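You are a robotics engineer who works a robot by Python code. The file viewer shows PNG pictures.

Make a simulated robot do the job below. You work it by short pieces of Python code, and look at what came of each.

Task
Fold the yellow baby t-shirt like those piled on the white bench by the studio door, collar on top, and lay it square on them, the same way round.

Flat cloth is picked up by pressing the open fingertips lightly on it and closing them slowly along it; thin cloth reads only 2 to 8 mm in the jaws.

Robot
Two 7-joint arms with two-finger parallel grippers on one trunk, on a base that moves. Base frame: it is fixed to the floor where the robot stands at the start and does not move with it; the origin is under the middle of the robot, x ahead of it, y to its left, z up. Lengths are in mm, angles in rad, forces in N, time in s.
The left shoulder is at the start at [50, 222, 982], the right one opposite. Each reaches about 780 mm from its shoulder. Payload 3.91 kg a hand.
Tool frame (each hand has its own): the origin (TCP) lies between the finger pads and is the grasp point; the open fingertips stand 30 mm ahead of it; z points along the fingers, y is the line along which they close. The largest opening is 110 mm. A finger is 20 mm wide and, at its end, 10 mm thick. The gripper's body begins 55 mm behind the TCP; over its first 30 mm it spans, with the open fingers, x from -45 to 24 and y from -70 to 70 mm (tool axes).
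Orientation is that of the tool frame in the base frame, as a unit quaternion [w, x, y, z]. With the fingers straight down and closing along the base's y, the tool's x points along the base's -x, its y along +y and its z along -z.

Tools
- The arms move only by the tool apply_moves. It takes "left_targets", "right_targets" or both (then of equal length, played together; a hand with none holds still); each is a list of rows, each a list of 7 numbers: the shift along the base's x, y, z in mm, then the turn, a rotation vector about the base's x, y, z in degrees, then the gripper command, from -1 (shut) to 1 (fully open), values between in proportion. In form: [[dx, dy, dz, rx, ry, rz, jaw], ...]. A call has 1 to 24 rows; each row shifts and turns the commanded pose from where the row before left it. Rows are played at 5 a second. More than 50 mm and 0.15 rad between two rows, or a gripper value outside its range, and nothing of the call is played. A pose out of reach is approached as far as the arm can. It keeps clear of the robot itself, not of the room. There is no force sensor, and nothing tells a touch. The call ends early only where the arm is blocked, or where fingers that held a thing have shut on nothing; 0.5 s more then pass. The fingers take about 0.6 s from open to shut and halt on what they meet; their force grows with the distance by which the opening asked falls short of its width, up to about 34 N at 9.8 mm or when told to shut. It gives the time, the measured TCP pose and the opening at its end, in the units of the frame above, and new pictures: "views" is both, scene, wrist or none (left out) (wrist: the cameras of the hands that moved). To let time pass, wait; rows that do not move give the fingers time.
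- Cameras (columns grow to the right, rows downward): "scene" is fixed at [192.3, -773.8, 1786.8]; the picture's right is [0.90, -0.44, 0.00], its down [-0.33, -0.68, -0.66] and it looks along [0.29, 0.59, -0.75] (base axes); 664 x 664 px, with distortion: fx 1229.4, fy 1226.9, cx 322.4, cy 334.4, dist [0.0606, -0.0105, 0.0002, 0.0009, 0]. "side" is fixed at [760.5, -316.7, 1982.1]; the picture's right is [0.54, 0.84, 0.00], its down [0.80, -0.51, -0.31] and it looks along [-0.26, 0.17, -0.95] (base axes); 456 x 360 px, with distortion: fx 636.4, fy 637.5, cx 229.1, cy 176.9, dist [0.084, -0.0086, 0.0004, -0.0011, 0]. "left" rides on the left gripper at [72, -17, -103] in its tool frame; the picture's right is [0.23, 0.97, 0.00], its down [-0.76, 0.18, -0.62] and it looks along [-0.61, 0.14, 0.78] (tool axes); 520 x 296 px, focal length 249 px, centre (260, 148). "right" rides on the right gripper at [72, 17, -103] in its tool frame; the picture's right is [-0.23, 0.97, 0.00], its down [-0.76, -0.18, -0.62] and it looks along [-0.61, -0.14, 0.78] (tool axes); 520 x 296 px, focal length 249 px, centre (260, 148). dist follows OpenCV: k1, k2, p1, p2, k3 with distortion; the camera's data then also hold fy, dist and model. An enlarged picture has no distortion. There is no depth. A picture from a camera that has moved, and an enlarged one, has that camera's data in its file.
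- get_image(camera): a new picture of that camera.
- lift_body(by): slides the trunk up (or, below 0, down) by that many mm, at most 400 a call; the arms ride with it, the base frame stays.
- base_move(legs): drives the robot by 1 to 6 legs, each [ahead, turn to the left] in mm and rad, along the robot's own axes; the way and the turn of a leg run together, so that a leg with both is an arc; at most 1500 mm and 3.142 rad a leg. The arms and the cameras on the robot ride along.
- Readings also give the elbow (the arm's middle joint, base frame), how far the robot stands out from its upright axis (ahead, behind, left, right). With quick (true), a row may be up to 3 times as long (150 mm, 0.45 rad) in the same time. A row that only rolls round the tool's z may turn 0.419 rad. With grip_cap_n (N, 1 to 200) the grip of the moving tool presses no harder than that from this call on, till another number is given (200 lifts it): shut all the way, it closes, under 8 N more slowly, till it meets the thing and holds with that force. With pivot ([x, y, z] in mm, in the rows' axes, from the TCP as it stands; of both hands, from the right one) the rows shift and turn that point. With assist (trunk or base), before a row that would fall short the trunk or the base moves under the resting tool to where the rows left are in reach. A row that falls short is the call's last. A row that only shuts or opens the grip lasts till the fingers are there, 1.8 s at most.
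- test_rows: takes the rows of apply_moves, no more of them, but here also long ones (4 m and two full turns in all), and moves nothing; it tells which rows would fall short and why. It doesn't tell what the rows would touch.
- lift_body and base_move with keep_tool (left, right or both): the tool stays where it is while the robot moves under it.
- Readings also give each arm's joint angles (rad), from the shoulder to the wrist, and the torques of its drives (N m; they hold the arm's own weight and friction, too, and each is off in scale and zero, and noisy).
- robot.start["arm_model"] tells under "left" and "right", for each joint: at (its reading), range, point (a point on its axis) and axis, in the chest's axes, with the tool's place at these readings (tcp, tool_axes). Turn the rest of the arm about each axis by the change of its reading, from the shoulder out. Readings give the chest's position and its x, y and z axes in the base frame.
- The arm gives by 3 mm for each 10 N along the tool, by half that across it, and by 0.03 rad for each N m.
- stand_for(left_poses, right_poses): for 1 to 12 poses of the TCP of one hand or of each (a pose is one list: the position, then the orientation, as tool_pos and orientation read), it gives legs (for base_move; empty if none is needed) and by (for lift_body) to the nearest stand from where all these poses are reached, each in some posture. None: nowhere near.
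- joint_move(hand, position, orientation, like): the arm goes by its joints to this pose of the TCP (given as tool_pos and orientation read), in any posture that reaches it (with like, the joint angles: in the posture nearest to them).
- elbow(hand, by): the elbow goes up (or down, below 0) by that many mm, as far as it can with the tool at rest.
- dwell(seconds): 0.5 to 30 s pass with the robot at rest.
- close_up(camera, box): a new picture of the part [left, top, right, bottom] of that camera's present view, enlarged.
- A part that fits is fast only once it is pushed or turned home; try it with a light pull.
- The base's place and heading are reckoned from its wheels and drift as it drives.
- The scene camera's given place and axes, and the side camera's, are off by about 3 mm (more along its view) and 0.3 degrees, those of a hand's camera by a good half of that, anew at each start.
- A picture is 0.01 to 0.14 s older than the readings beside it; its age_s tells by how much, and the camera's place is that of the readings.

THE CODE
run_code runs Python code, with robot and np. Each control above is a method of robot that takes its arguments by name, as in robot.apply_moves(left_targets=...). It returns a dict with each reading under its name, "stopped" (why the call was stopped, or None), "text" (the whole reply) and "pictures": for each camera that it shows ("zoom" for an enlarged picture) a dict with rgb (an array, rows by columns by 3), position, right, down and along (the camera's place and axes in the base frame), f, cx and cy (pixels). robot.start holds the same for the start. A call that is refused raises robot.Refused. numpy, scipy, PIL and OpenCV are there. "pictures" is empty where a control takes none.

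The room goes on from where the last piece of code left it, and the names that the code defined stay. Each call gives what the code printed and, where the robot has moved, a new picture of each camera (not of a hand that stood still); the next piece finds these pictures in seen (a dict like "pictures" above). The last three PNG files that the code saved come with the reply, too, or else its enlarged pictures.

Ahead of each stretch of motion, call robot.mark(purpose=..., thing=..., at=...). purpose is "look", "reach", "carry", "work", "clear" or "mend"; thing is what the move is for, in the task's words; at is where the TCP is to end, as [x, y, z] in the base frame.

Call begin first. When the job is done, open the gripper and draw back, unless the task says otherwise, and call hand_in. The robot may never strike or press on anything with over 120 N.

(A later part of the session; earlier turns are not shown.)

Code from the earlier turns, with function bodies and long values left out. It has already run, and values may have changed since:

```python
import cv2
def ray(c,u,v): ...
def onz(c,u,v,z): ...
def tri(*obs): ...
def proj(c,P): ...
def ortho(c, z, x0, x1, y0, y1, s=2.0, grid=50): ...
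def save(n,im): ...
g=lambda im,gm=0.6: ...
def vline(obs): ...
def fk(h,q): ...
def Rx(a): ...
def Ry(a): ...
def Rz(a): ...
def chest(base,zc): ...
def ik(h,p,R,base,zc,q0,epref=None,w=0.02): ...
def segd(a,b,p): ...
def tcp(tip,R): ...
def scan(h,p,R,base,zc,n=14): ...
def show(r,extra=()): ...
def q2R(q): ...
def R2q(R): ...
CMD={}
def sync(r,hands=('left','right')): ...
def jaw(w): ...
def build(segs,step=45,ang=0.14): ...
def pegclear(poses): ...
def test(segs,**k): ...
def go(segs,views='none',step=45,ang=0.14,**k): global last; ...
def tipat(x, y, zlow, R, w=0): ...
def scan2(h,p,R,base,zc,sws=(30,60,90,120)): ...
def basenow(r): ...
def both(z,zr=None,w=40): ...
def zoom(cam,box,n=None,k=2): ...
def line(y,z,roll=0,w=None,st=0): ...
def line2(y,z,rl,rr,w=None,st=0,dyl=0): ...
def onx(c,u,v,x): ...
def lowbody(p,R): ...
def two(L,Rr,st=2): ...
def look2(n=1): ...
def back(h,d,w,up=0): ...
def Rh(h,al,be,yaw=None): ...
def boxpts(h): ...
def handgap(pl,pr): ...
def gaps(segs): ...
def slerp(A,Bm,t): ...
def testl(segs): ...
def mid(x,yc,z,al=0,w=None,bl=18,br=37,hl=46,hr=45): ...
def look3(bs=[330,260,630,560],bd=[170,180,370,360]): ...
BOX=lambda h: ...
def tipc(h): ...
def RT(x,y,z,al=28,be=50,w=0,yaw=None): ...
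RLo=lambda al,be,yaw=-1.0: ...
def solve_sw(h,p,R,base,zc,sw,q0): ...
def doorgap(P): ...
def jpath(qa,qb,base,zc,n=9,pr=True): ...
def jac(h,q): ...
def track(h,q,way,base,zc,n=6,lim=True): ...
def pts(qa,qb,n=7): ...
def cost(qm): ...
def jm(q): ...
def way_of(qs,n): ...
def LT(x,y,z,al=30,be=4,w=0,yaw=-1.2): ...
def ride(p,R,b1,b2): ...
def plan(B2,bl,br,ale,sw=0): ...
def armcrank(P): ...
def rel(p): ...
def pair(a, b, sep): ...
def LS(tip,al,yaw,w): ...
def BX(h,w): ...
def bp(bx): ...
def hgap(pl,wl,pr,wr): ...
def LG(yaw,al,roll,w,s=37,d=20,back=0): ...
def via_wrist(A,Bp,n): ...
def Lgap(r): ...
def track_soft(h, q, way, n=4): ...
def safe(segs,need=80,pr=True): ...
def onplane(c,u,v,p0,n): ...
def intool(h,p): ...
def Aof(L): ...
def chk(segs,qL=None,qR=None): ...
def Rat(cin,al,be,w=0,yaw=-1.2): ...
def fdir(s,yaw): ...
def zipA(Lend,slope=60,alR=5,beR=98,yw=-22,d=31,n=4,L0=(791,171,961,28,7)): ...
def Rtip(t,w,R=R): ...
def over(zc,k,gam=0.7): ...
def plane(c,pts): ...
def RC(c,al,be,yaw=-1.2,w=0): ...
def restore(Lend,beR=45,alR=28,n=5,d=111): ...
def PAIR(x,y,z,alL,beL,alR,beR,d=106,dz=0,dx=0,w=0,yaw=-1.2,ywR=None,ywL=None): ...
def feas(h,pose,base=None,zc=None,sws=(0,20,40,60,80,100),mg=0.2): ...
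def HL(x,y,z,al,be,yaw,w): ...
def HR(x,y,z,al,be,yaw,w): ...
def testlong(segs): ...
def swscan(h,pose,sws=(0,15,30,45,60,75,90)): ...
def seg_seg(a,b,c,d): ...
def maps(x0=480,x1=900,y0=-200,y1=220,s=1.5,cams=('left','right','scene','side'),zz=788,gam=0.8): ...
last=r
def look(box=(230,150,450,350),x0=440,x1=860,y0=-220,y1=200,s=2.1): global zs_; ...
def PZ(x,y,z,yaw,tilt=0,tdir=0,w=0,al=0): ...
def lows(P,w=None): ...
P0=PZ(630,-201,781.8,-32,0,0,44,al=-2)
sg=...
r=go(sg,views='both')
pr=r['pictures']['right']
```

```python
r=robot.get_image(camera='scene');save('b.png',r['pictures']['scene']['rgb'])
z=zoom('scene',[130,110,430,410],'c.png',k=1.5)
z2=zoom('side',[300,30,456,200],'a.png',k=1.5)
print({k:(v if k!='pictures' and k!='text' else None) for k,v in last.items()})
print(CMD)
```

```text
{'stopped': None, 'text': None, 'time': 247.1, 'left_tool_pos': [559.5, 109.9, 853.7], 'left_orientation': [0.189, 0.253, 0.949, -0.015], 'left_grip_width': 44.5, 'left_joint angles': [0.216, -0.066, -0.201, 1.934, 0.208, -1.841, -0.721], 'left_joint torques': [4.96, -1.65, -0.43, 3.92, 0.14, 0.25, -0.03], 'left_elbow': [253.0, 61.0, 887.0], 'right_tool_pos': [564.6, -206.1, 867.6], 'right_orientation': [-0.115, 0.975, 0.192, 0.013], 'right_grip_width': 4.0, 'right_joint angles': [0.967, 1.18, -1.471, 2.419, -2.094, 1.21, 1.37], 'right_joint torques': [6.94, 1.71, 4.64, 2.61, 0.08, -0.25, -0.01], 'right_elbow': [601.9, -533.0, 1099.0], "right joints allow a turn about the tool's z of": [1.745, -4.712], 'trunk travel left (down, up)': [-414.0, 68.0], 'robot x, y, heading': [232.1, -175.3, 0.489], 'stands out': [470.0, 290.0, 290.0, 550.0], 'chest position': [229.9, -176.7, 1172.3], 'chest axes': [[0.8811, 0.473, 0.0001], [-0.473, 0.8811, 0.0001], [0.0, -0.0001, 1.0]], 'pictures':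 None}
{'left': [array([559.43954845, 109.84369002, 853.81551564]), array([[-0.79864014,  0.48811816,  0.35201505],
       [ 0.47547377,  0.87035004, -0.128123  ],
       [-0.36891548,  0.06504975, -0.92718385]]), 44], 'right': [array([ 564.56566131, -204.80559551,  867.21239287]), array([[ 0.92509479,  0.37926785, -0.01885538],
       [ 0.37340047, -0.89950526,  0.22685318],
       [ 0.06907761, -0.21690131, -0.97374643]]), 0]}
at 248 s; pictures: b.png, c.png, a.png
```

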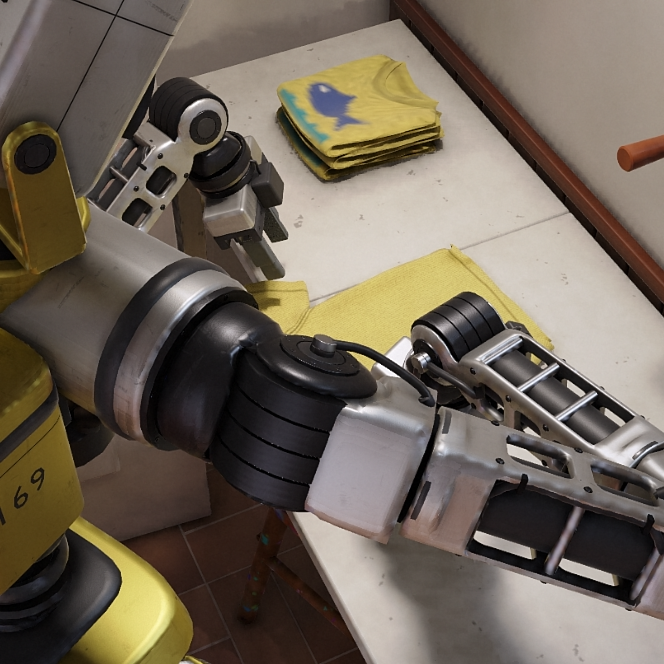

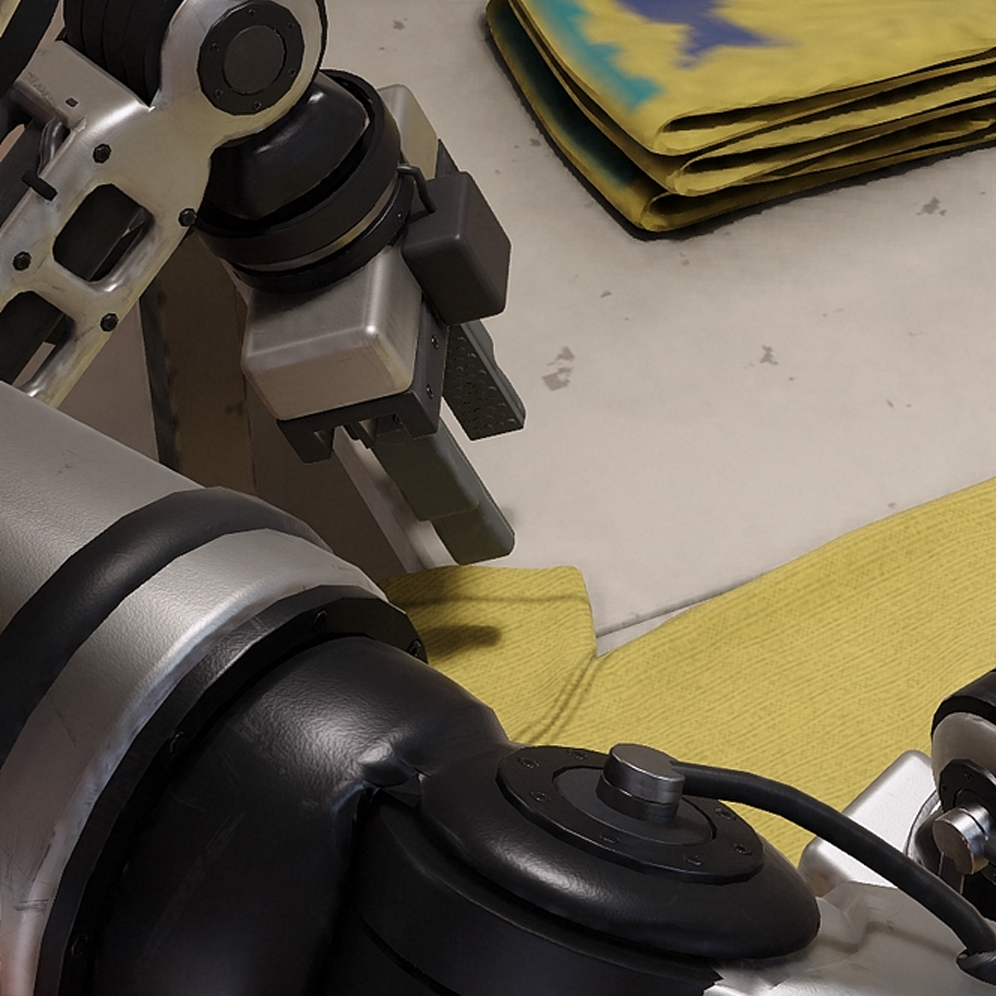

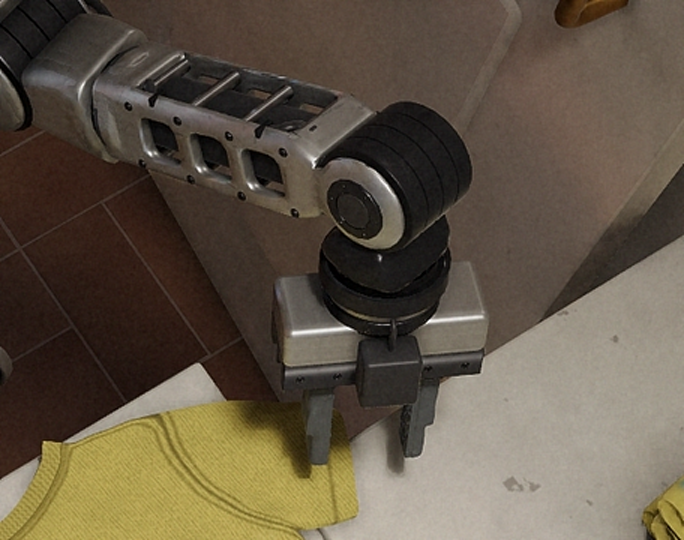

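```python
segs=[({'right':PZ(571,-165,846,-78,6,20,0,al=-4)},3),({'right':PZ(579,-125,832,-90,8,10,0,al=4)},3),({'right':PZ(586,-90,800,-100,8,10,0,al=10)},4)]
chk(segs);print(test(segs))
print(lows(segs[-1][0]['right']))
r=robot.get_image(camera='right');save('b.png',cv2.resize(r['pictures']['right']['rgb'],None,fx=2,fy=2,interpolation=cv2.INTER_CUBIC))
z=zoom('side',[200,200,330,330],'c.png',k=1.2)
```

```text
L [ 0.22 -0.07 -0.2   1.94  0.21 -1.84 -0.72] el [253.  61. 886.] door (187, 225) m 0 | R [ 1.03  0.91 -1.46  2.36 -2.15  1.51  1.71] crank 265 peg 166 m 0 low 919.6 hg (218, 152)
L [ 0.22 -0.07 -0.2   1.94  0.21 -1.84 -0.72] el [253.  61. 886.] door (187, 225) m 0 | R [ 1.05  0.63 -1.48  2.15 -2.15  1.71  1.98] crank 242 peg 165 m 0 low 906.8 hg (175, 95)
L [ 0.22 -0.07 -0.2   1.94  0.21 -1.84 -0.72] el [253.  61. 886.] door (187, 225) m 0 | R [ 1.02  0.45 -1.49  1.88 -2.15  1.74  2.08] crank 223 peg 173 m 0 low 868.8 hg (131, 55)
rows 10 peg {'right': 164}
every row is in reach
None
[[578.8, -80.6, 797.8], [577.2, -88.4, 798.8]]
at 248 s; pictures: scene, side, b.png, c.png
```

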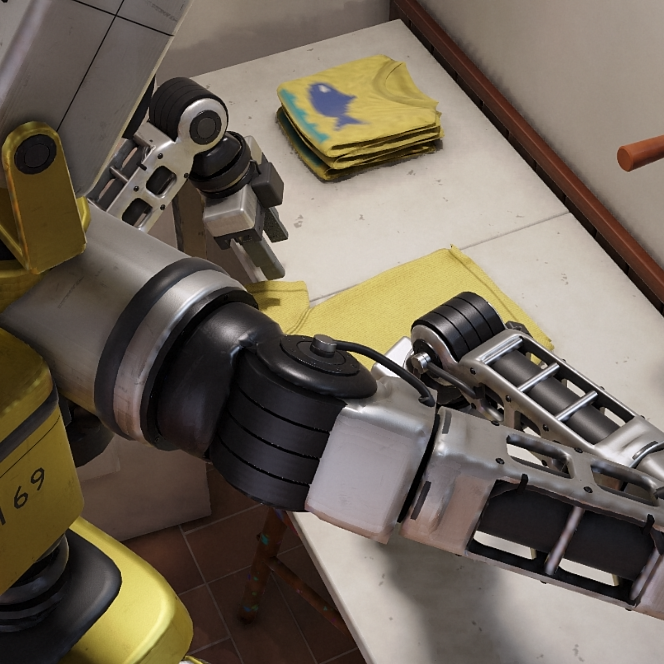

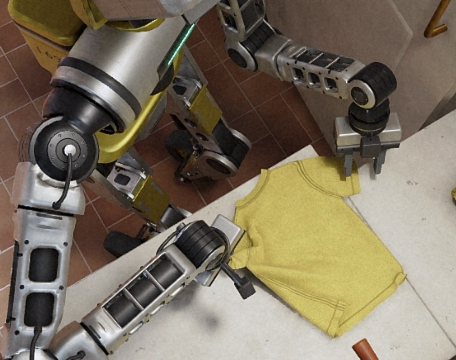

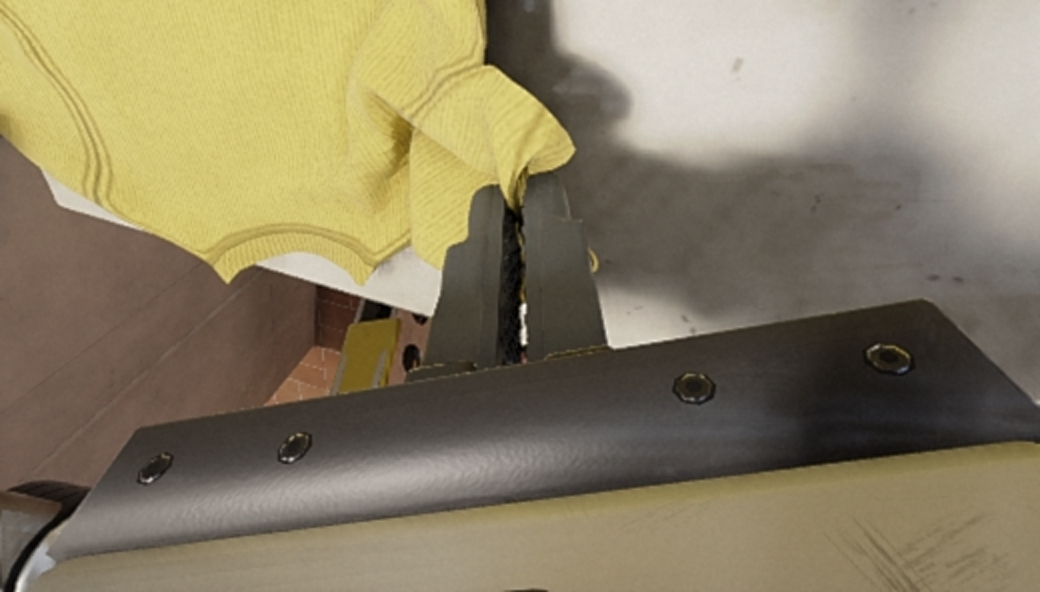

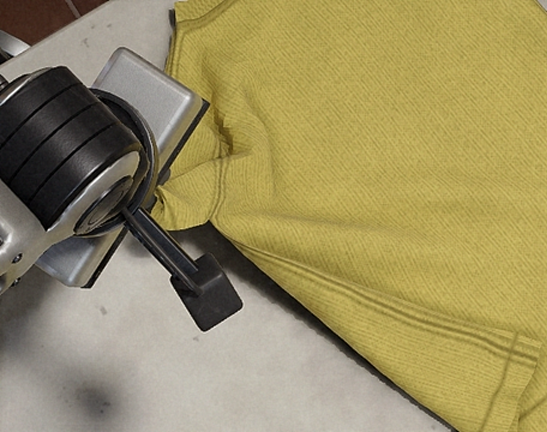

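```python
robot.mark(purpose='work',thing='right sleeve of the yellow t-shirt, folded in',at=[584,-88,830])
segs=[({'right':PZ(568,-190,853,-74,5,25,0,al=-6)},2),({'right':PZ(574,-155,859,-82,7,15,0,al=0)},3),({'right':PZ(581,-118,840,-92,8,10,0,al=6)},3),({'right':PZ(586,-92,803,-100,8,10,0,al=10)},4)]
print(test(segs));r=go(segs,views='wrist')
look()
save('b.png',cv2.resize(r['pictures']['right']['rgb'],None,fx=2,fy=2,interpolation=cv2.INTER_CUBIC))
z=zoom('scene',[230,220,580,450],'c.png',k=1.2)
```

```text
rows 12 peg {'right': 161}
every row is in reach
None
t 250.4 stopped None
  right [582.7, -88.4, 832.8] err [-0.1 -0.8  0.3] rot [ 0.1 -0.   0.2] w 3.8 elbow [643.0, -337.0, 1034.0] tq [10.72, -0.1, 5.77, 2.55, -0.07, 0.03, 0.01]
at 250 s; pictures: scene, right, side, a.png, b.png, c.png
```

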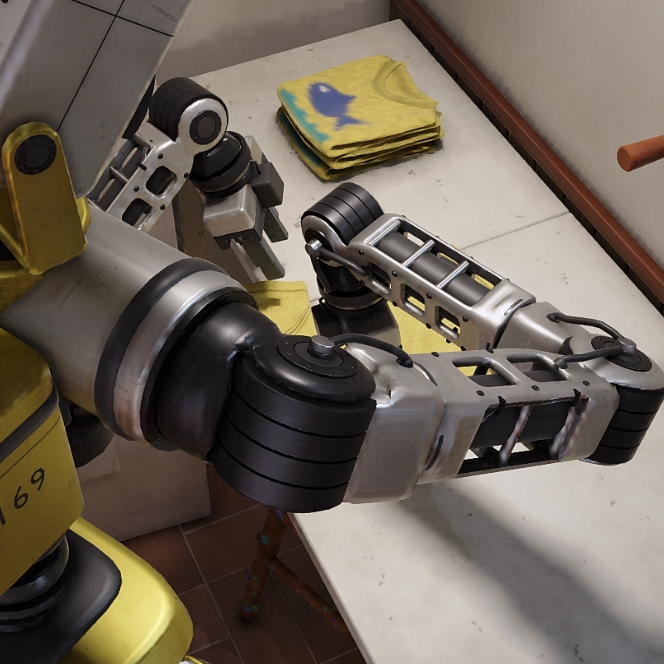

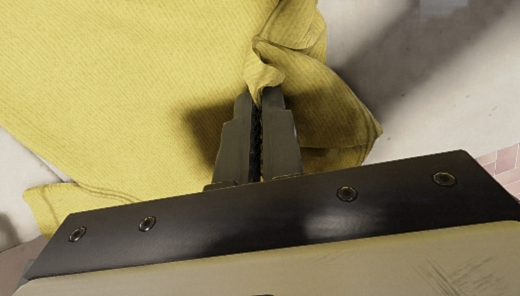

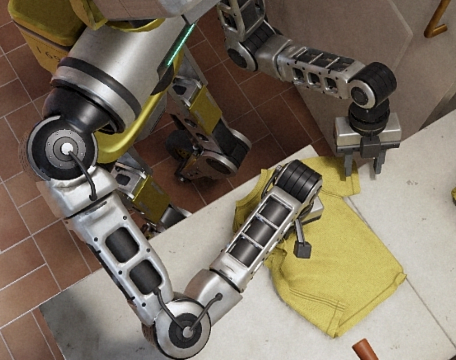

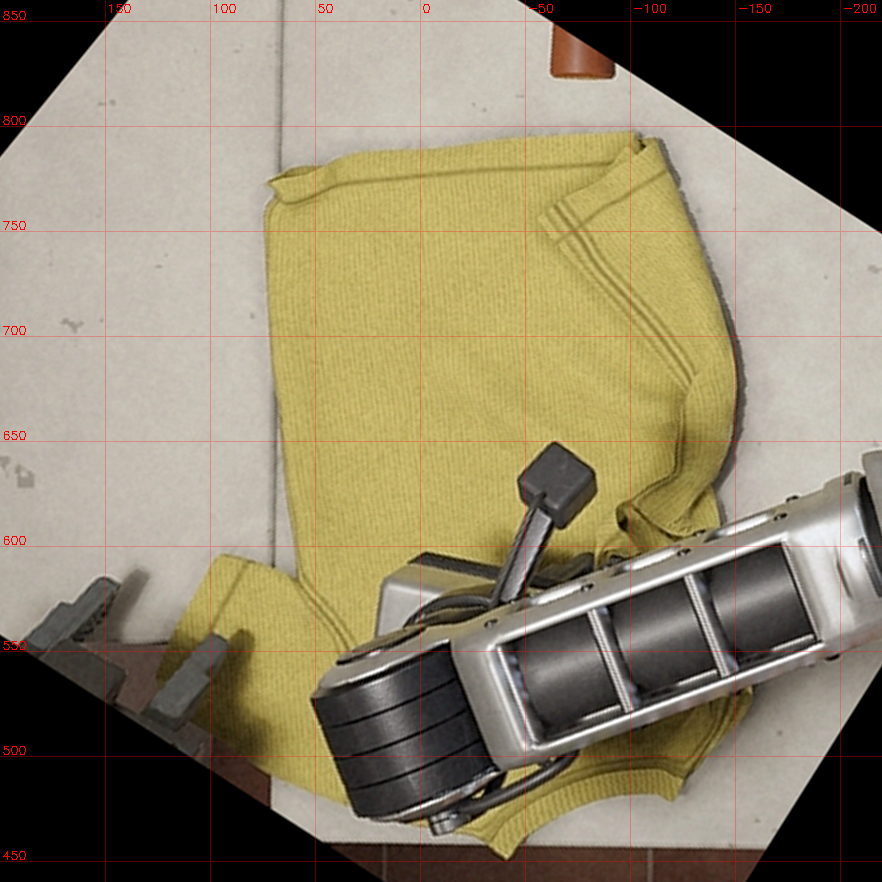

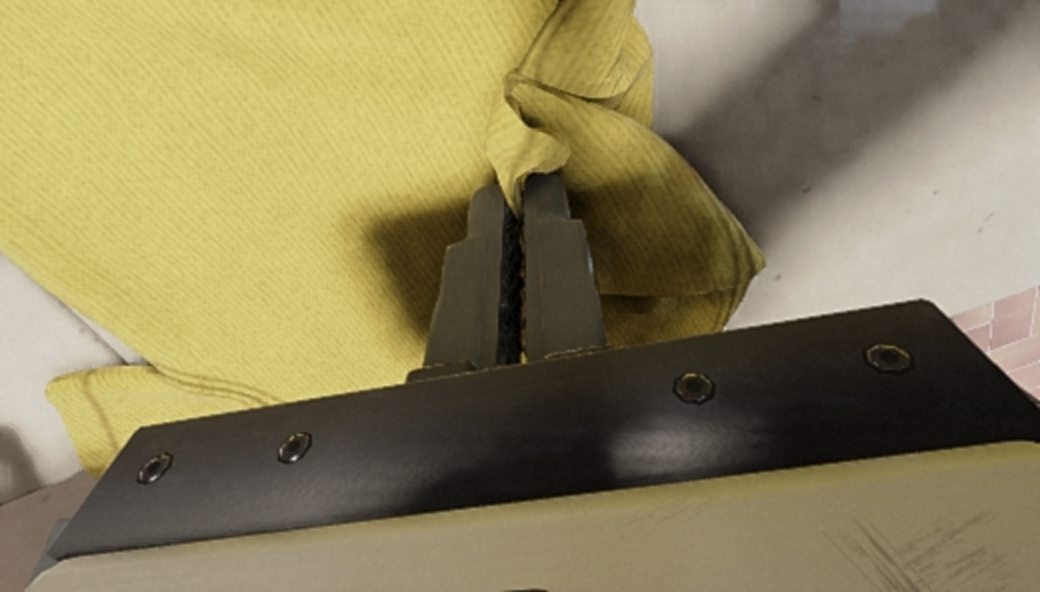

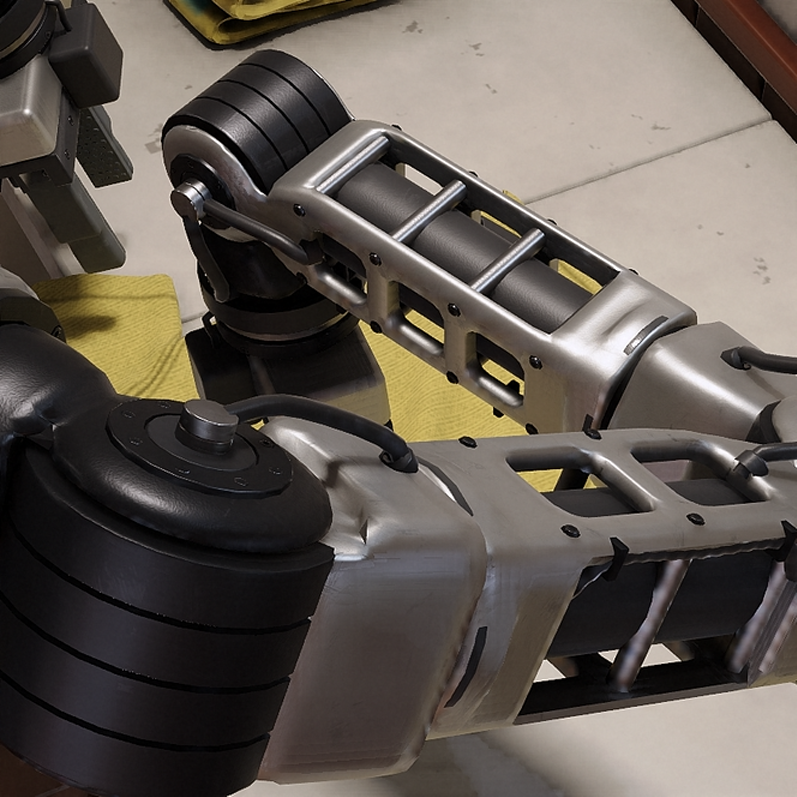

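```python
p=r['pictures']['right']
zr=zoom('right',[130,0,400,200]);save('b.png',g(zr['rgb'],0.8))
save('c.png',g(ortho(zr,788,480,680,-210,-10,s=4,grid=20),0.8))
zl=zoom('side',[255,235,345,325]);save('a.png',cv2.resize(g(zl['rgb'],0.85),None,fx=2,fy=2,interpolation=cv2.INTER_CUBIC))
```

```text
at 250 s; pictures: b.png, c.png, a.png
```

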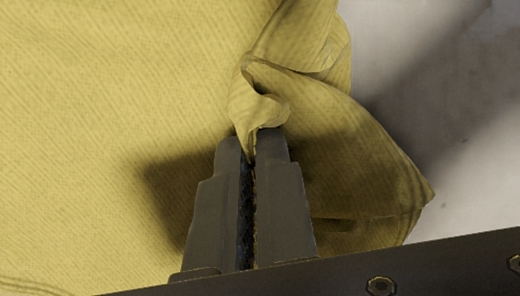

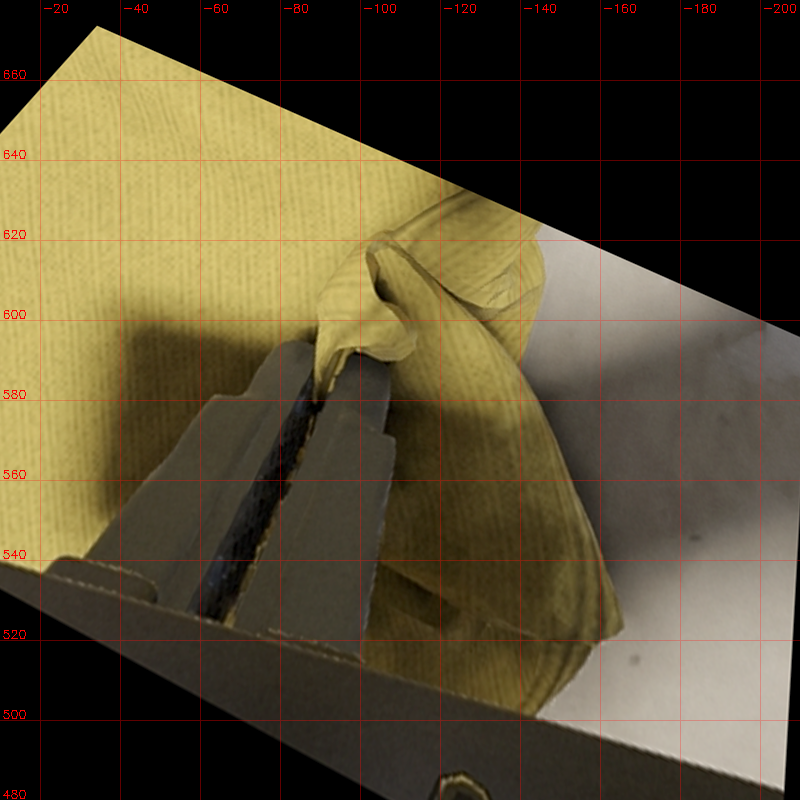

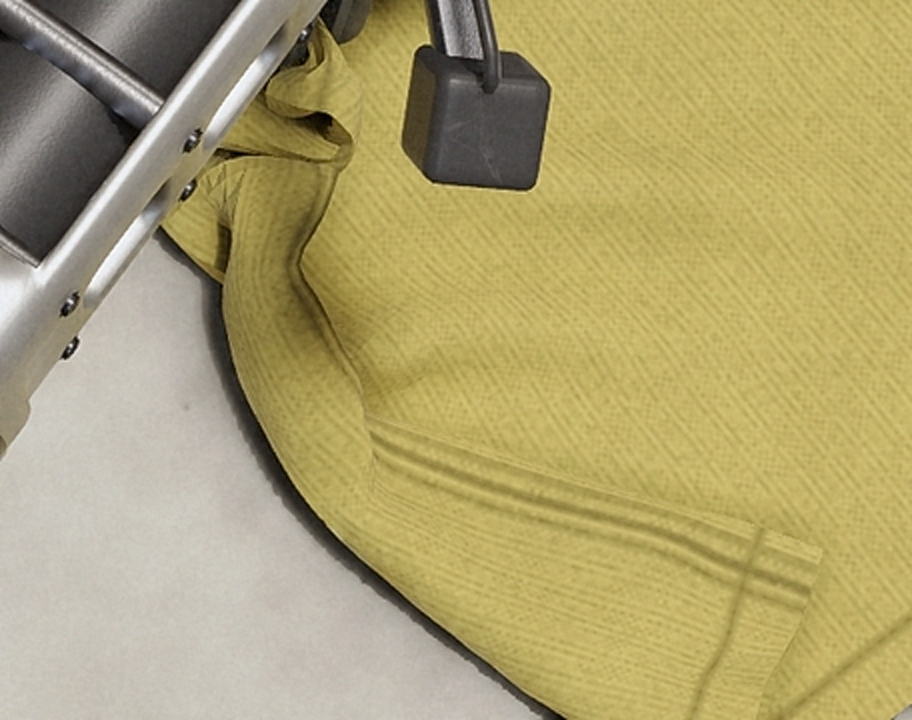

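```python
for tdir,tilt in [(10,8),(-10,14),(-20,18)]:
    segs=[({'right':PZ(570,-80,799,-104,tilt,tdir,0,al=16)},4),({'right':PZ(570,-76,799,-104,tilt,tdir,18,al=16)},3),({'right':PZ(574,-52,803,-104,tilt,tdir,18,al=10)},3),({'right':PZ(590,-45,835,-100,tilt,tdir,22,al=4)},3)]
    chk(segs);print(lows(segs[1][0]['right']))
```

```text
L [ 0.22 -0.07 -0.2   1.94  0.21 -1.84 -0.72] el [253.  61. 886.] door (187, 225) m 0 | R [ 1.03  0.34 -1.5   1.77 -2.07  1.81  2.18] crank 221 peg 188 m 0 low 860.0 hg (111, 35)
L [ 0.22 -0.07 -0.2   1.94  0.21 -1.84 -0.72] el [253.  61. 886.] door (187, 225) m 0 | R [ 1.03  0.33 -1.5   1.76 -2.07  1.81  2.17] crank 220 peg 189 m 0 low 860.0 hg (101, 32)
L [ 0.22 -0.07 -0.2   1.94  0.21 -1.84 -0.72] el [253.  61. 886.] door (187, 225) m 0 | R [ 1.04  0.32 -1.49  1.77 -2.12  1.75  2.17] crank 219 peg 189 m 0 low 872.8 hg (87, 25)
L [ 0.22 -0.07 -0.2   1.94  0.21 -1.84 -0.72] el [253.  61. 886.] door (187, 225) m 0 | R [ 1.09  0.38 -1.45  1.86 -2.12  1.72  2.09] crank 212 peg 165 m 0 low 911.8 hg (89, 38)
[[565.9, -57.9, 794.1], [558.9, -82.3, 799.8]]
L [ 0.22 -0.07 -0.2   1.94  0.21 -1.84 -0.72] el [253.  61. 886.] door (187, 225) m 0 | R [ 1.04  0.27 -1.55  1.75 -2.13  1.89  2.25] crank 225 peg 205 m 0 low 850.0 hg (105, 17)
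L [ 0.22 -0.07 -0.2   1.94  0.21 -1.84 -0.72] el [253.  61. 886.] door (187, 225) m 0 | R [ 1.04  0.26 -1.55  1.73 -2.12  1.89  2.24] crank 225 peg 206 m 0 low 850.0 hg (95, 14)
L [ 0.22 -0.07 -0.2   1.94  0.21 -1.84 -0.72] el [253.  61. 886.] door (187, 225) m 0 | R [ 1.06  0.25 -1.54  1.74 -2.18  1.83  2.24] crank 223 peg 206 m 0 low 862.8 hg (80, 10)
L [ 0.22 -0.07 -0.2   1.94  0.21 -1.84 -0.72] el [253.  61. 886.] door (187, 225) m 0 | R [ 1.12  0.32 -1.51  1.84 -2.17  1.8   2.16] crank 215 peg 183 m 0 low 901.6 hg (87, 25)
[[566.6, -58.2, 792.6], [558.9, -82.2, 799.1]]
L [ 0.22 -0.07 -0.2   1.94  0.21 -1.84 -0.72] el [253.  61. 886.] door (187, 225) m 0 | R [ 1.05  0.22 -1.59  1.7  -2.14  1.95  2.27] crank 226 peg 216 m 0 low 841.3 hg (100, 5)
L [ 0.22 -0.07 -0.2   1.94  0.21 -1.84 -0.72] el [253.  61. 886.] door (187, 225) m 0 | R [ 1.05  0.21 -1.58  1.68 -2.14  1.95  2.27] crank 225 peg 217 m 0 low 841.3 hg (90, 2)
L [ 0.22 -0.07 -0.2   1.94  0.21 -1.84 -0.72] el [253.  61. 886.] door (187, 225) m 0 | R [ 1.07  0.2  -1.58  1.7  -2.19  1.89  2.26] crank 223 peg 218 m 0 low 854.3 hg (75, 0)
L [ 0.22 -0.07 -0.2   1.94  0.21 -1.84 -0.72] el [253.  61. 886.] door (187, 225) m 0 | R [ 1.13  0.26 -1.54  1.8  -2.19  1.87  2.18] crank 214 peg 192 m 0 low 893.1 hg (83, 19)
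[[567.1, -58.6, 791.2], [558.8, -82.1, 798.9]]
at 250 s; pictures: none, as the robot has not moved
```

```python
segs=[({'right':PZ(570,-79,799,-104,6,10,0,al=15)},5)]
r=go(segs,views='wrist')
look()
zr=zoom('right',[130,0,400,200])
save('c.png',g(ortho(zr,788,480,680,-210,-10,s=4,grid=20),0.8))
```

```text
t 251.9 stopped None
  right [568.3, -72.7, 828.2] err [-0.6 -0.7  0.1] rot [-0.1 -0.2  0.3] w 3.8 elbow [639.0, -305.0, 1033.0] tq [12.05, -0.83, 5.85, 2.38, 0.02, 0.15, 0.01]
at 252 s; pictures: scene, right, side, a.png, c.png
```

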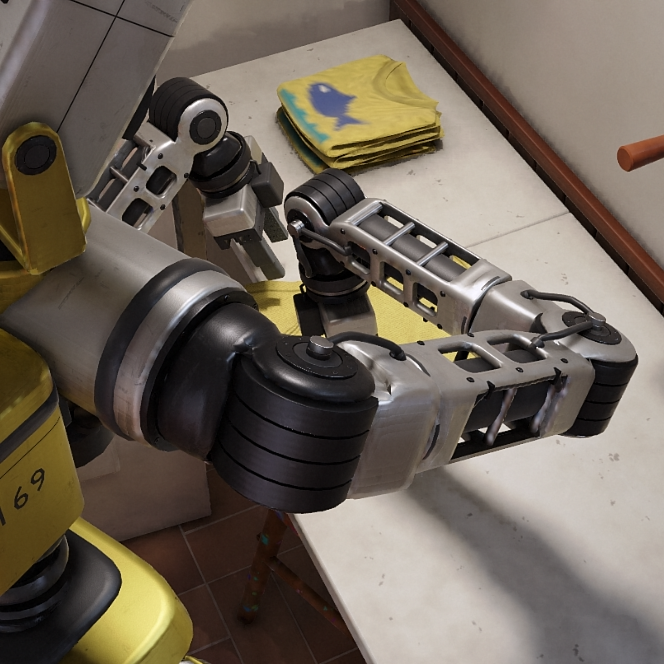

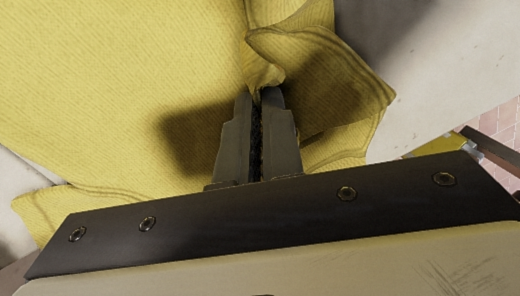

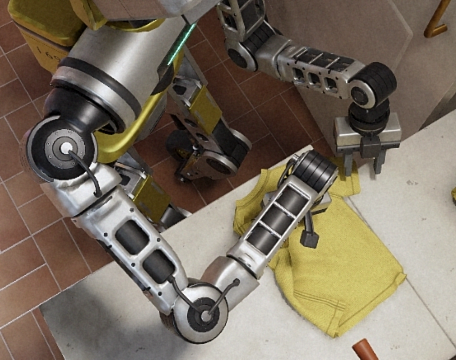

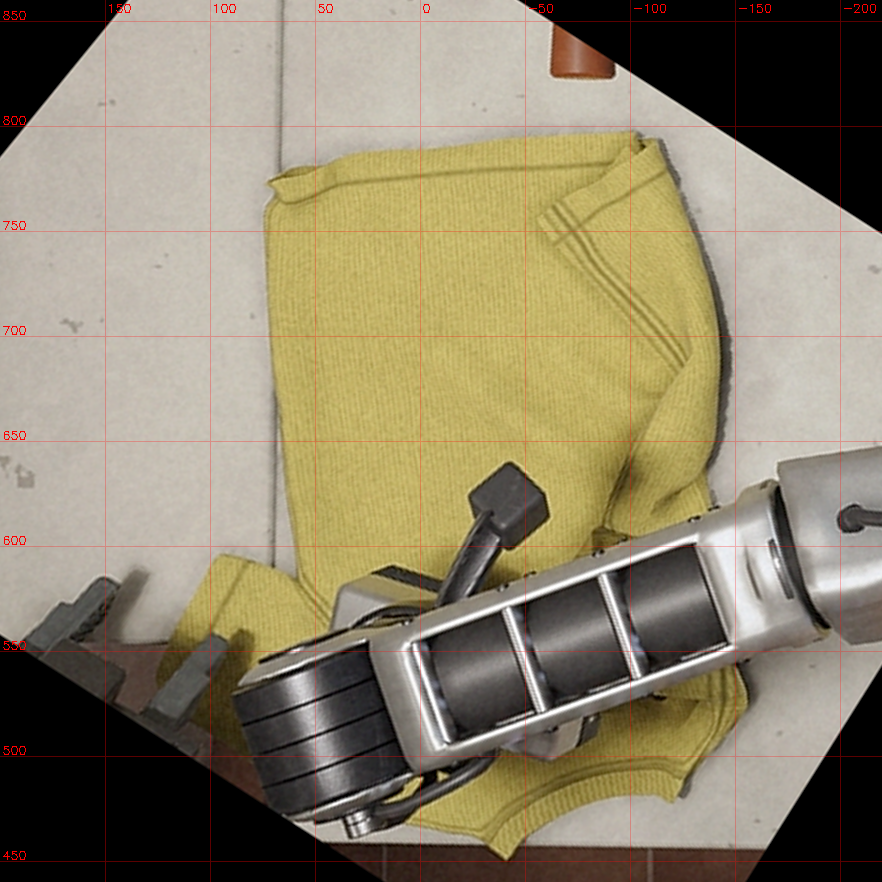

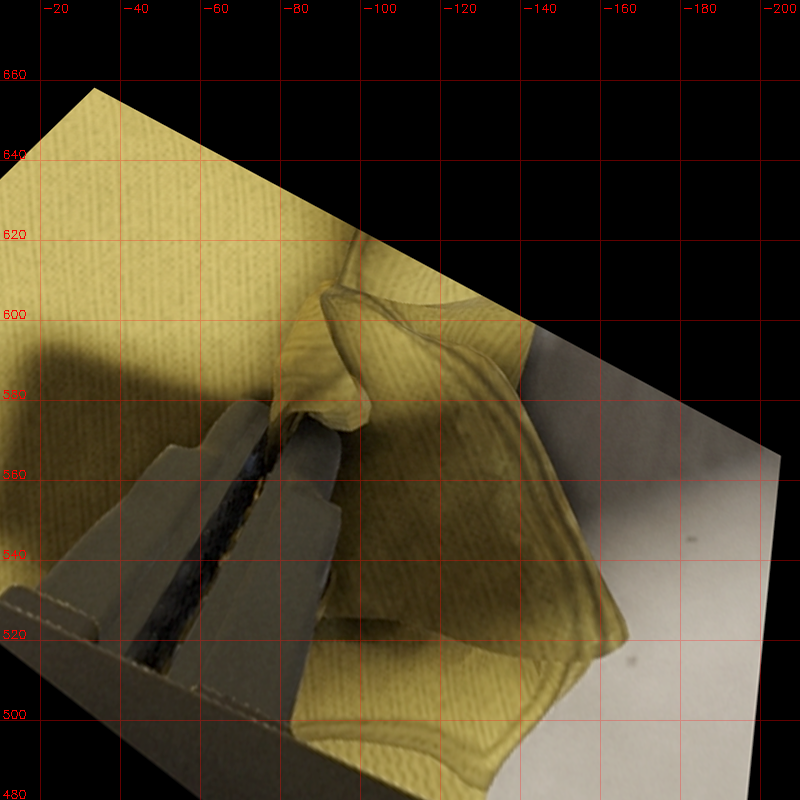

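```python
robot.mark(purpose='clear',thing='right sleeve of the yellow t-shirt',at=[660,-90,900])
segs=[({'right':PZ(570,-76,799,-104,6,10,18,al=15)},3),({'right':PZ(572,-54,802,-104,6,10,18,al=9)},3),({'right':PZ(584,-44,826,-100,6,10,20,al=3)},2),({'right':PZ(650,-75,868,-80,10,0,22,al=-6)},4),({'right':PZ(715,-100,872,-60,14,0,22,al=-8)},4)]
chk(segs);print(test(segs))
```

```text
L [ 0.22 -0.07 -0.2   1.94  0.21 -1.84 -0.72] el [253.  61. 886.] door (187, 225) m 0 | R [ 1.06  0.34 -1.52  1.76 -2.02  1.77  2.16] crank 215 peg 185 m 0 low 861.9 hg (102, 35)
L [ 0.22 -0.07 -0.2   1.94  0.21 -1.84 -0.72] el [253.  61. 886.] door (187, 225) m 0 | R [ 1.06  0.34 -1.51  1.78 -2.08  1.71  2.17] crank 216 peg 187 m 0 low 873.7 hg (89, 29)
L [ 0.22 -0.07 -0.2   1.94  0.21 -1.84 -0.72] el [253.  61. 886.] door (187, 225) m 0 | R [ 1.1   0.39 -1.48  1.85 -2.09  1.66  2.1 ] crank 211 peg 169 m 0 low 905.0 hg (88, 38)
L [ 0.22 -0.07 -0.2   1.94  0.21 -1.84 -0.72] el [253.  61. 886.] door (187, 225) m 0 | R [ 1.2   0.65 -1.45  1.97 -2.06  1.53  1.62] crank 191 peg 87 m 0 low 938.6 hg (151, 103)
L [ 0.22 -0.07 -0.2   1.94  0.21 -1.84 -0.72] el [253.  61. 886.] door (187, 225) m 0 | R [ 1.26  0.76 -1.46  1.86 -2.    1.41  1.06] crank 140 peg 30 m 0 low 944.6 hg (210, 159)
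rows 16 peg {'right': 30}
every row is in reach
None
at 252 s; pictures: scene, side
```

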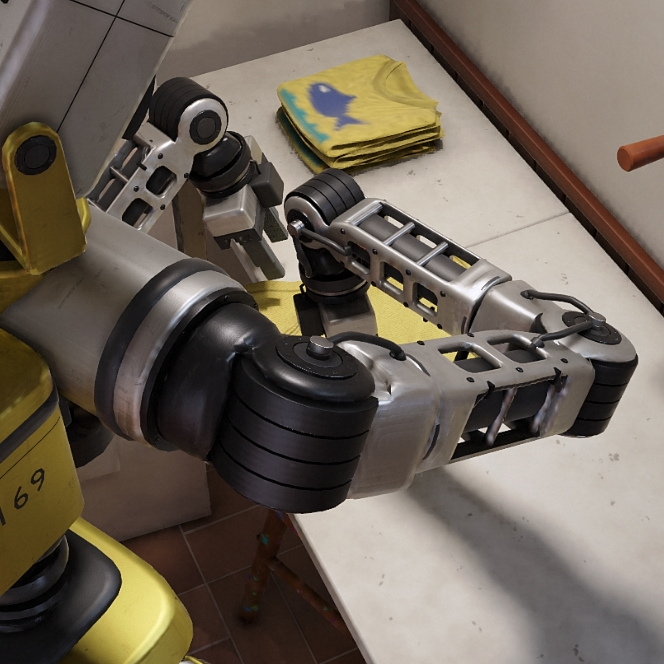

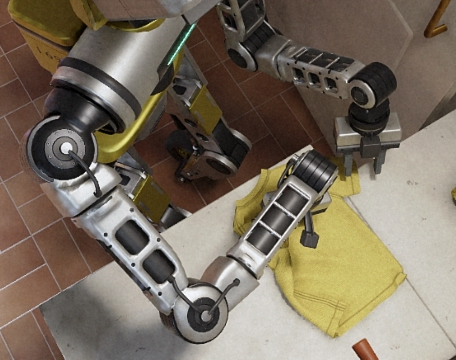

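```python
hov=PZ(752,-84,825,-53,22,0,30,al=0)
segs=[({'right':PZ(570,-76,799,-104,6,10,18,al=15)},3),({'right':PZ(572,-54,802,-104,6,10,18,al=9)},3),({'right':PZ(584,-44,826,-100,6,10,20,al=3)},2),({'right':PZ(660,-62,850,-78,14,0,26,al=0)},4),({'right':hov},5)]
chk(segs[3:]+[({'right':PZ(758,-84,785,-53,22,0,30)},1),({'right':PZ(790,-100,800,-75,24,0,0)},1)])
print(test(segs))
r=go(segs,views='wrist')
look()
zr=r['pictures']['right']
save('c.png',g(ortho(zr,783,660,860,-190,10,s=4,grid=20),0.8))
```

```text
L [ 0.22 -0.07 -0.2   1.94  0.21 -1.84 -0.72] el [253.  61. 886.] door (187, 225) m 0 | R [ 1.23  0.52 -1.53  1.86 -2.13  1.59  1.63] crank 189 peg 104 m 0 low 918.3 hg (137, 79)
L [ 0.22 -0.07 -0.2   1.94  0.21 -1.84 -0.72] el [253.  61. 886.] door (187, 225) m 0 | R [ 1.28  0.59 -1.66  1.69 -2.24  1.39  1.06] crank 145 peg 63 m 0 low 874.3 hg (201, 139)
L [ 0.22 -0.07 -0.2   1.94  0.21 -1.84 -0.72] el [253.  61. 886.] door (187, 225) m 0 | R [ 1.21  0.56 -1.69  1.6  -2.29  1.31  1.06] crank 148 peg 72 m 0 low 834.3 hg (197, 146)
L [ 0.22 -0.07 -0.2   1.94  0.21 -1.84 -0.72] el [253.  61. 886.] door (187, 225) m 0 | R [ 1.19  0.62 -1.6   1.58 -2.32  1.32  1.34] crank 125 peg 49 m 0 low 852.5 hg (242, 171)
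rows 17 peg {'right': 63}
every row is in reach
None
t 256.4 stopped None
  right [741.3, -84.9, 852.5] err [ 0.5 -0.9 -0.3] rot [-0.2 -0.2  0.3] w 31.0 elbow [667.0, -366.0, 1094.0] tq [13.0, 0.04, 6.33, 1.43, -0.46, 0.03, 0.03]
at 256 s; pictures: scene, right, side, a.png, c.png
```

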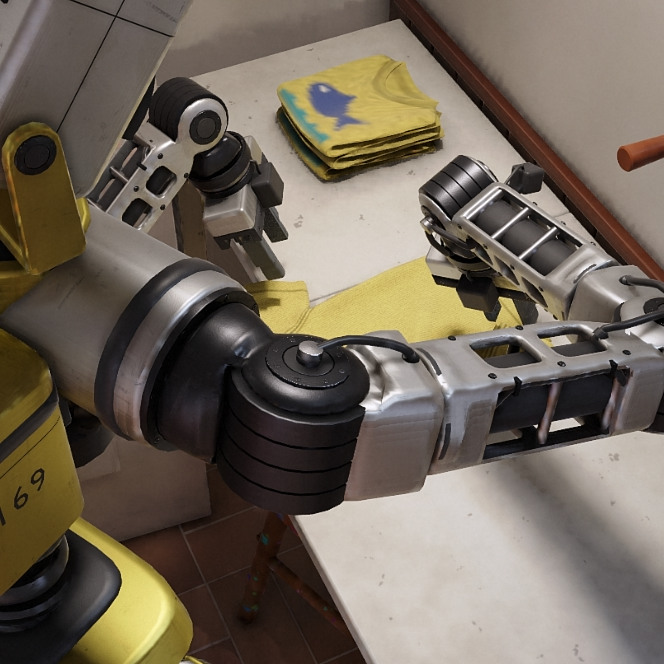

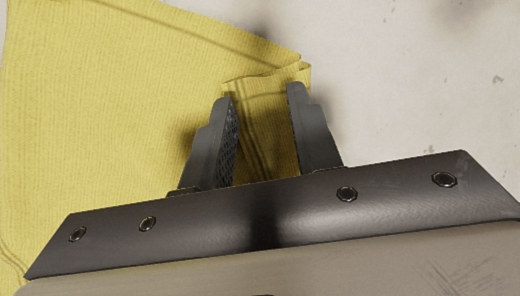

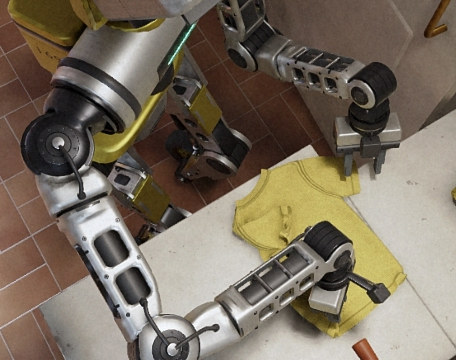

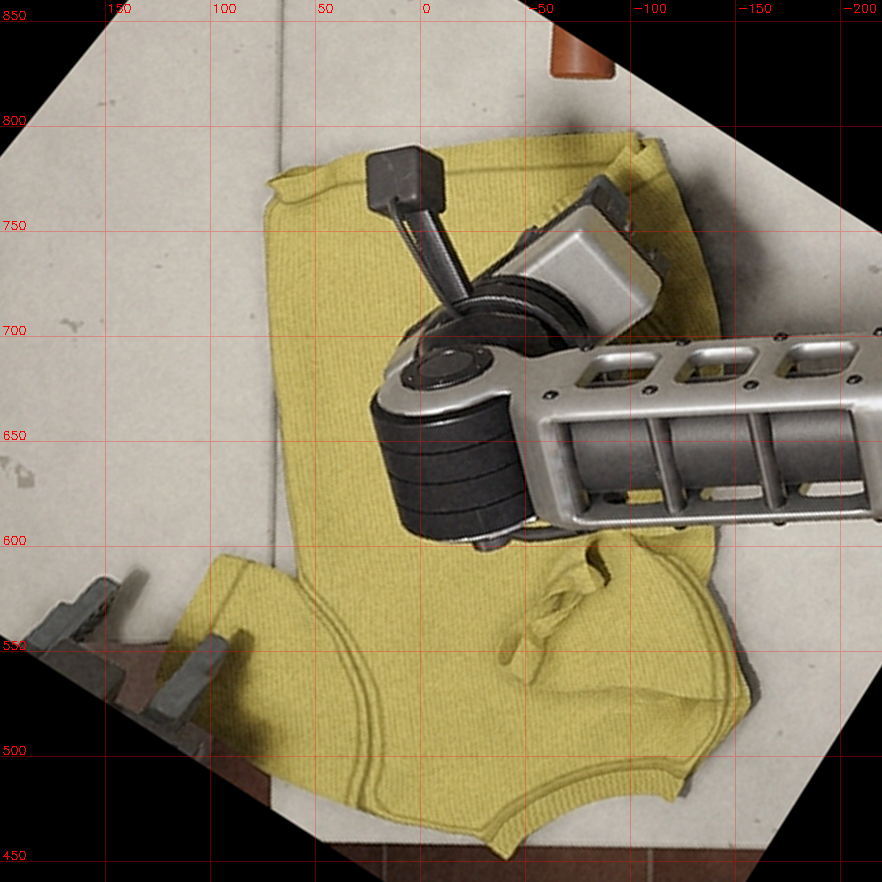

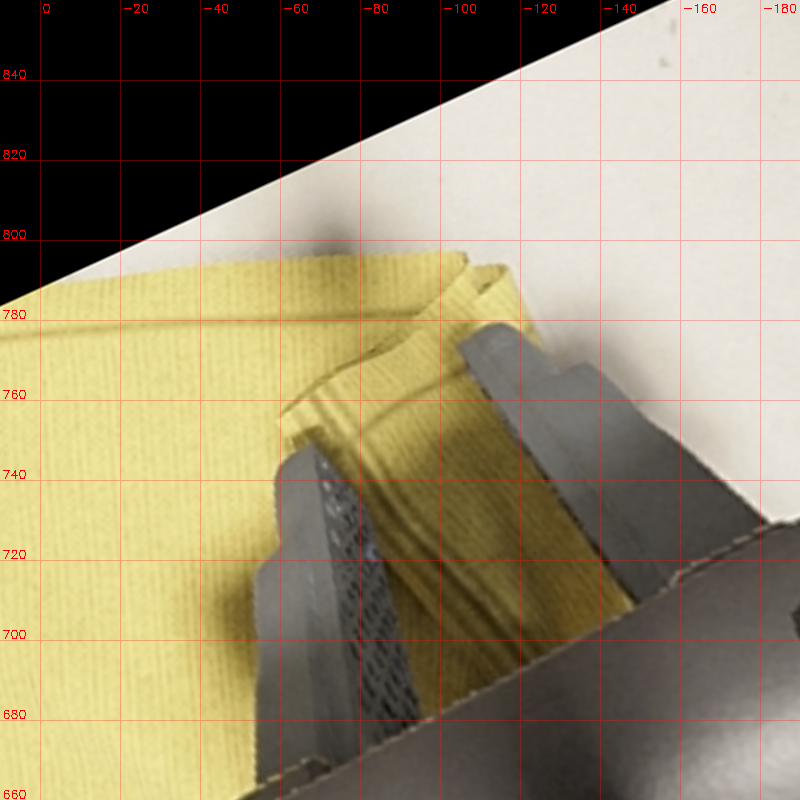

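```python
def PZL(x,y,zlow,yaw,tilt,tdir,w,dz=0):
    """as PZ, with al chosen so that the yaw-side finger is dz above the other, and the lower one at zlow; x,y = middle of the lowest edges"""
    from scipy.optimize import brentq
    def f(al):
        o=lows(PZ(x,y,800,yaw,tilt,tdir,w,al));d=np.array([np.cos(np.radians(yaw)),np.sin(np.radians(yaw))])
        o=sorted(o,key=lambda q:np.dot(q[:2],d));return o[1][2]-o[0][2]-dz
    als=np.arange(-35,35,0.25);al=als[np.argmin([abs(f(a)) for a in als])]
    P=PZ(x,y,800,yaw,tilt,tdir,w,al);o=np.array(lows(P))
    sh=np.array([x-o[:,0].mean(),y-o[:,1].mean(),zlow-o[:,2].min()])
    return (P[0]+sh,P[1],w),al
P,al=PZL(755,-87,783.8,-53,16,20,30);print(al,lows(P),P[0]+30*P[1][:,2],pegclear([P[:2]]))
up=(P[0]+[0,0,10],P[1],30);cl=(P[0],P[1],0);lf=(P[0]+[6,-6,18],P[1],0)
segs=[({'right':up},3),({'right':P},3),({'right':P},1),({'right':cl},6),({'right':cl},1),({'right':lf},3)]
chk(segs[:2]+segs[-1:]);print(test(segs))
```

```text
-4.75 [[743.4, -71.9, 783.8], [766.6, -102.0, 783.8]] [764.3  -84.85 786.2 ] 18
L [ 0.22 -0.07 -0.2   1.94  0.21 -1.84 -0.72] el [253.  61. 886.] door (187, 225) m 0 | R [ 1.2   0.68 -1.58  1.58 -2.07  1.15  0.84] crank 106 peg 16 m 0 low 866.3 hg (220, 176)
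L [ 0.22 -0.07 -0.2   1.94  0.21 -1.84 -0.72] el [253.  61. 886.] door (187, 225) m 0 | R [ 1.18  0.67 -1.59  1.56 -2.09  1.13  0.84] crank 111 peg 18 m 0 low 856.3 hg (220, 176)
L [ 0.22 -0.07 -0.2   1.94  0.21 -1.84 -0.72] el [253.  61. 886.] door (187, 225) m 0 | R [ 1.21  0.7  -1.57  1.59 -2.05  1.15  0.82] crank 97 peg 11 m 0 low 874.3 hg (242, 184)
rows 17 peg {'right': 11}
every row is in reach
None
at 256 s; pictures: scene, side
```

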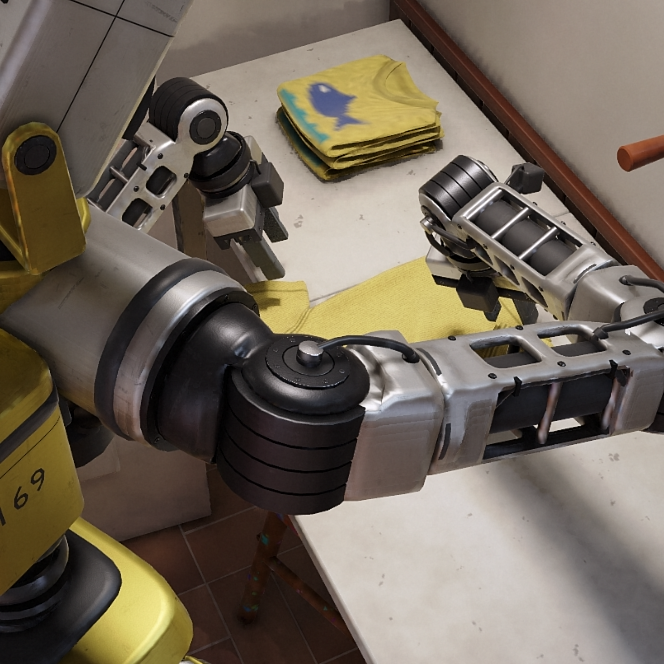

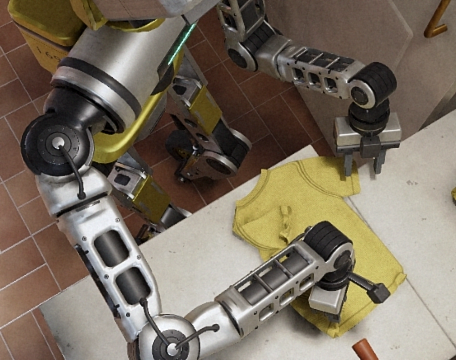

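```python
for yaw,tilt in [(-60,24),(-60,30),(-68,24),(-68,30)]:
    P,al=PZL(753,-88,783.8,yaw,tilt,yaw+90,30)
    E,al2=PZL(783,-108,792,yaw-25,tilt+3,yaw+65,0,dz=1)
    print(yaw,tilt,al,al2,lows(P),pegclear([P[:2]]),pegclear([E[:2]]),lowbody(*P[:2]))
    chk([({'right':P},1),({'right':E},1)])
```

```text
-60 24 0.0 8.0 [[745.5, -75.0, 783.8], [760.5, -101.0, 783.8]] 66 59 846.8
L [ 0.22 -0.07 -0.2   1.94  0.21 -1.84 -0.72] el [253.  61. 886.] door (187, 225) m 0 | R [ 1.14  0.71 -1.61  1.7  -2.34  1.11  1.16] crank 146 peg 66 m 0 low 846.8 hg (211, 164)
L [ 0.22 -0.07 -0.2   1.94  0.21 -1.84 -0.72] el [253.  61. 886.] door (187, 225) m 0 | R [ 1.15  0.58 -1.58  1.57 -2.42  1.44  1.56] crank 138 peg 59 m 0 low 842.9 hg (242, 147)
-60 30 0.0 8.25 [[745.4, -75.0, 783.8], [760.4, -101.0, 783.8]] 79 66 839.4
L [ 0.22 -0.07 -0.2   1.94  0.21 -1.84 -0.72] el [253.  61. 886.] door (187, 225) m 0 | R [ 1.11  0.74 -1.63  1.76 -2.51  1.08  1.27] crank 167 peg 79 m 0 low 839.4 hg (209, 164)
L [ 0.22 -0.07 -0.2   1.94  0.21 -1.84 -0.72] el [253.  61. 886.] door (187, 225) m 0 | R [ 1.11  0.58 -1.58  1.62 -2.56  1.47  1.63] crank 159 peg 66 m 0 low 835.4 hg (236, 131)
-68 24 0.0 8.0 [[747.4, -74.1, 783.8], [758.6, -101.9, 783.8]] 74 60 846.8
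L [ 0.22 -0.07 -0.2   1.94  0.21 -1.84 -0.72] el [253.  61. 886.] door (187, 225) m 0 | R [ 1.13  0.68 -1.6   1.69 -2.37  1.18  1.3 ] crank 150 peg 74 m 0 low 846.8 hg (208, 156)
L [ 0.22 -0.07 -0.2   1.94  0.21 -1.84 -0.72] el [253.  61. 886.] door (187, 225) m 0 | R [ 1.15  0.54 -1.56  1.51 -2.4   1.5   1.66] crank 136 peg 60 m 0 low 842.9 hg (241, 140)
-68 30 0.0 8.25 [[747.4, -74.1, 783.8], [758.6, -101.9, 783.8]] 80 68 839.4
L [ 0.22 -0.07 -0.2   1.94  0.21 -1.84 -0.72] el [253.  61. 886.] door (187, 225) m 0 | R [ 1.11  0.7  -1.62  1.75 -2.53  1.17  1.41] crank 171 peg 80 m 0 low 839.4 hg (204, 155)
L [ 0.22 -0.07 -0.2   1.94  0.21 -1.84 -0.72] el [253.  61. 886.] door (187, 225) m 0 | R [ 1.11  0.53 -1.57  1.56 -2.53  1.54  1.73] crank 156 peg 68 m 0 low 835.4 hg (234, 119)
at 256 s; pictures: none, as the robot has not moved
```

```python
robot.mark(purpose='reach',thing='right hem corner of the yellow t-shirt',at=[752,-89,815])
P,al=PZL(753,-88,783.8,-60,24,30,30)
up=(P[0]+[0,0,12],P[1],30);cl=(P[0],P[1],0);lf=(P[0]+[6,-6,18],P[1],0)
segs=[({'right':up},3),({'right':P},3),({'right':P},1),({'right':cl},6),({'right':cl},1),({'right':lf},3)]
print(test(segs));r=go(segs,views='wrist')
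zr=zoom('right',[130,0,400,160]);save('b.png',cv2.resize(g(zr['rgb'],0.9),None,fx=2,fy=2,interpolation=cv2.INTER_CUBIC))
z=zoom('scene',[380,230,580,400],'c.png',k=1.2)
look()
```

```text
rows 17 peg {'right': 56}
every row is in reach
None
t 260.5 stopped None
  right [755.2, -96.8, 833.0] err [-0.3 -0.8  0.1] rot [ 0.1 -0.1 -0.1] w 3.2 elbow [656.0, -412.0, 1083.0] tq [12.81, 0.74, 6.31, 1.62, -0.26, -0.16, -0.05]
at 261 s; pictures: scene, right, side, b.png, c.png, a.png
```

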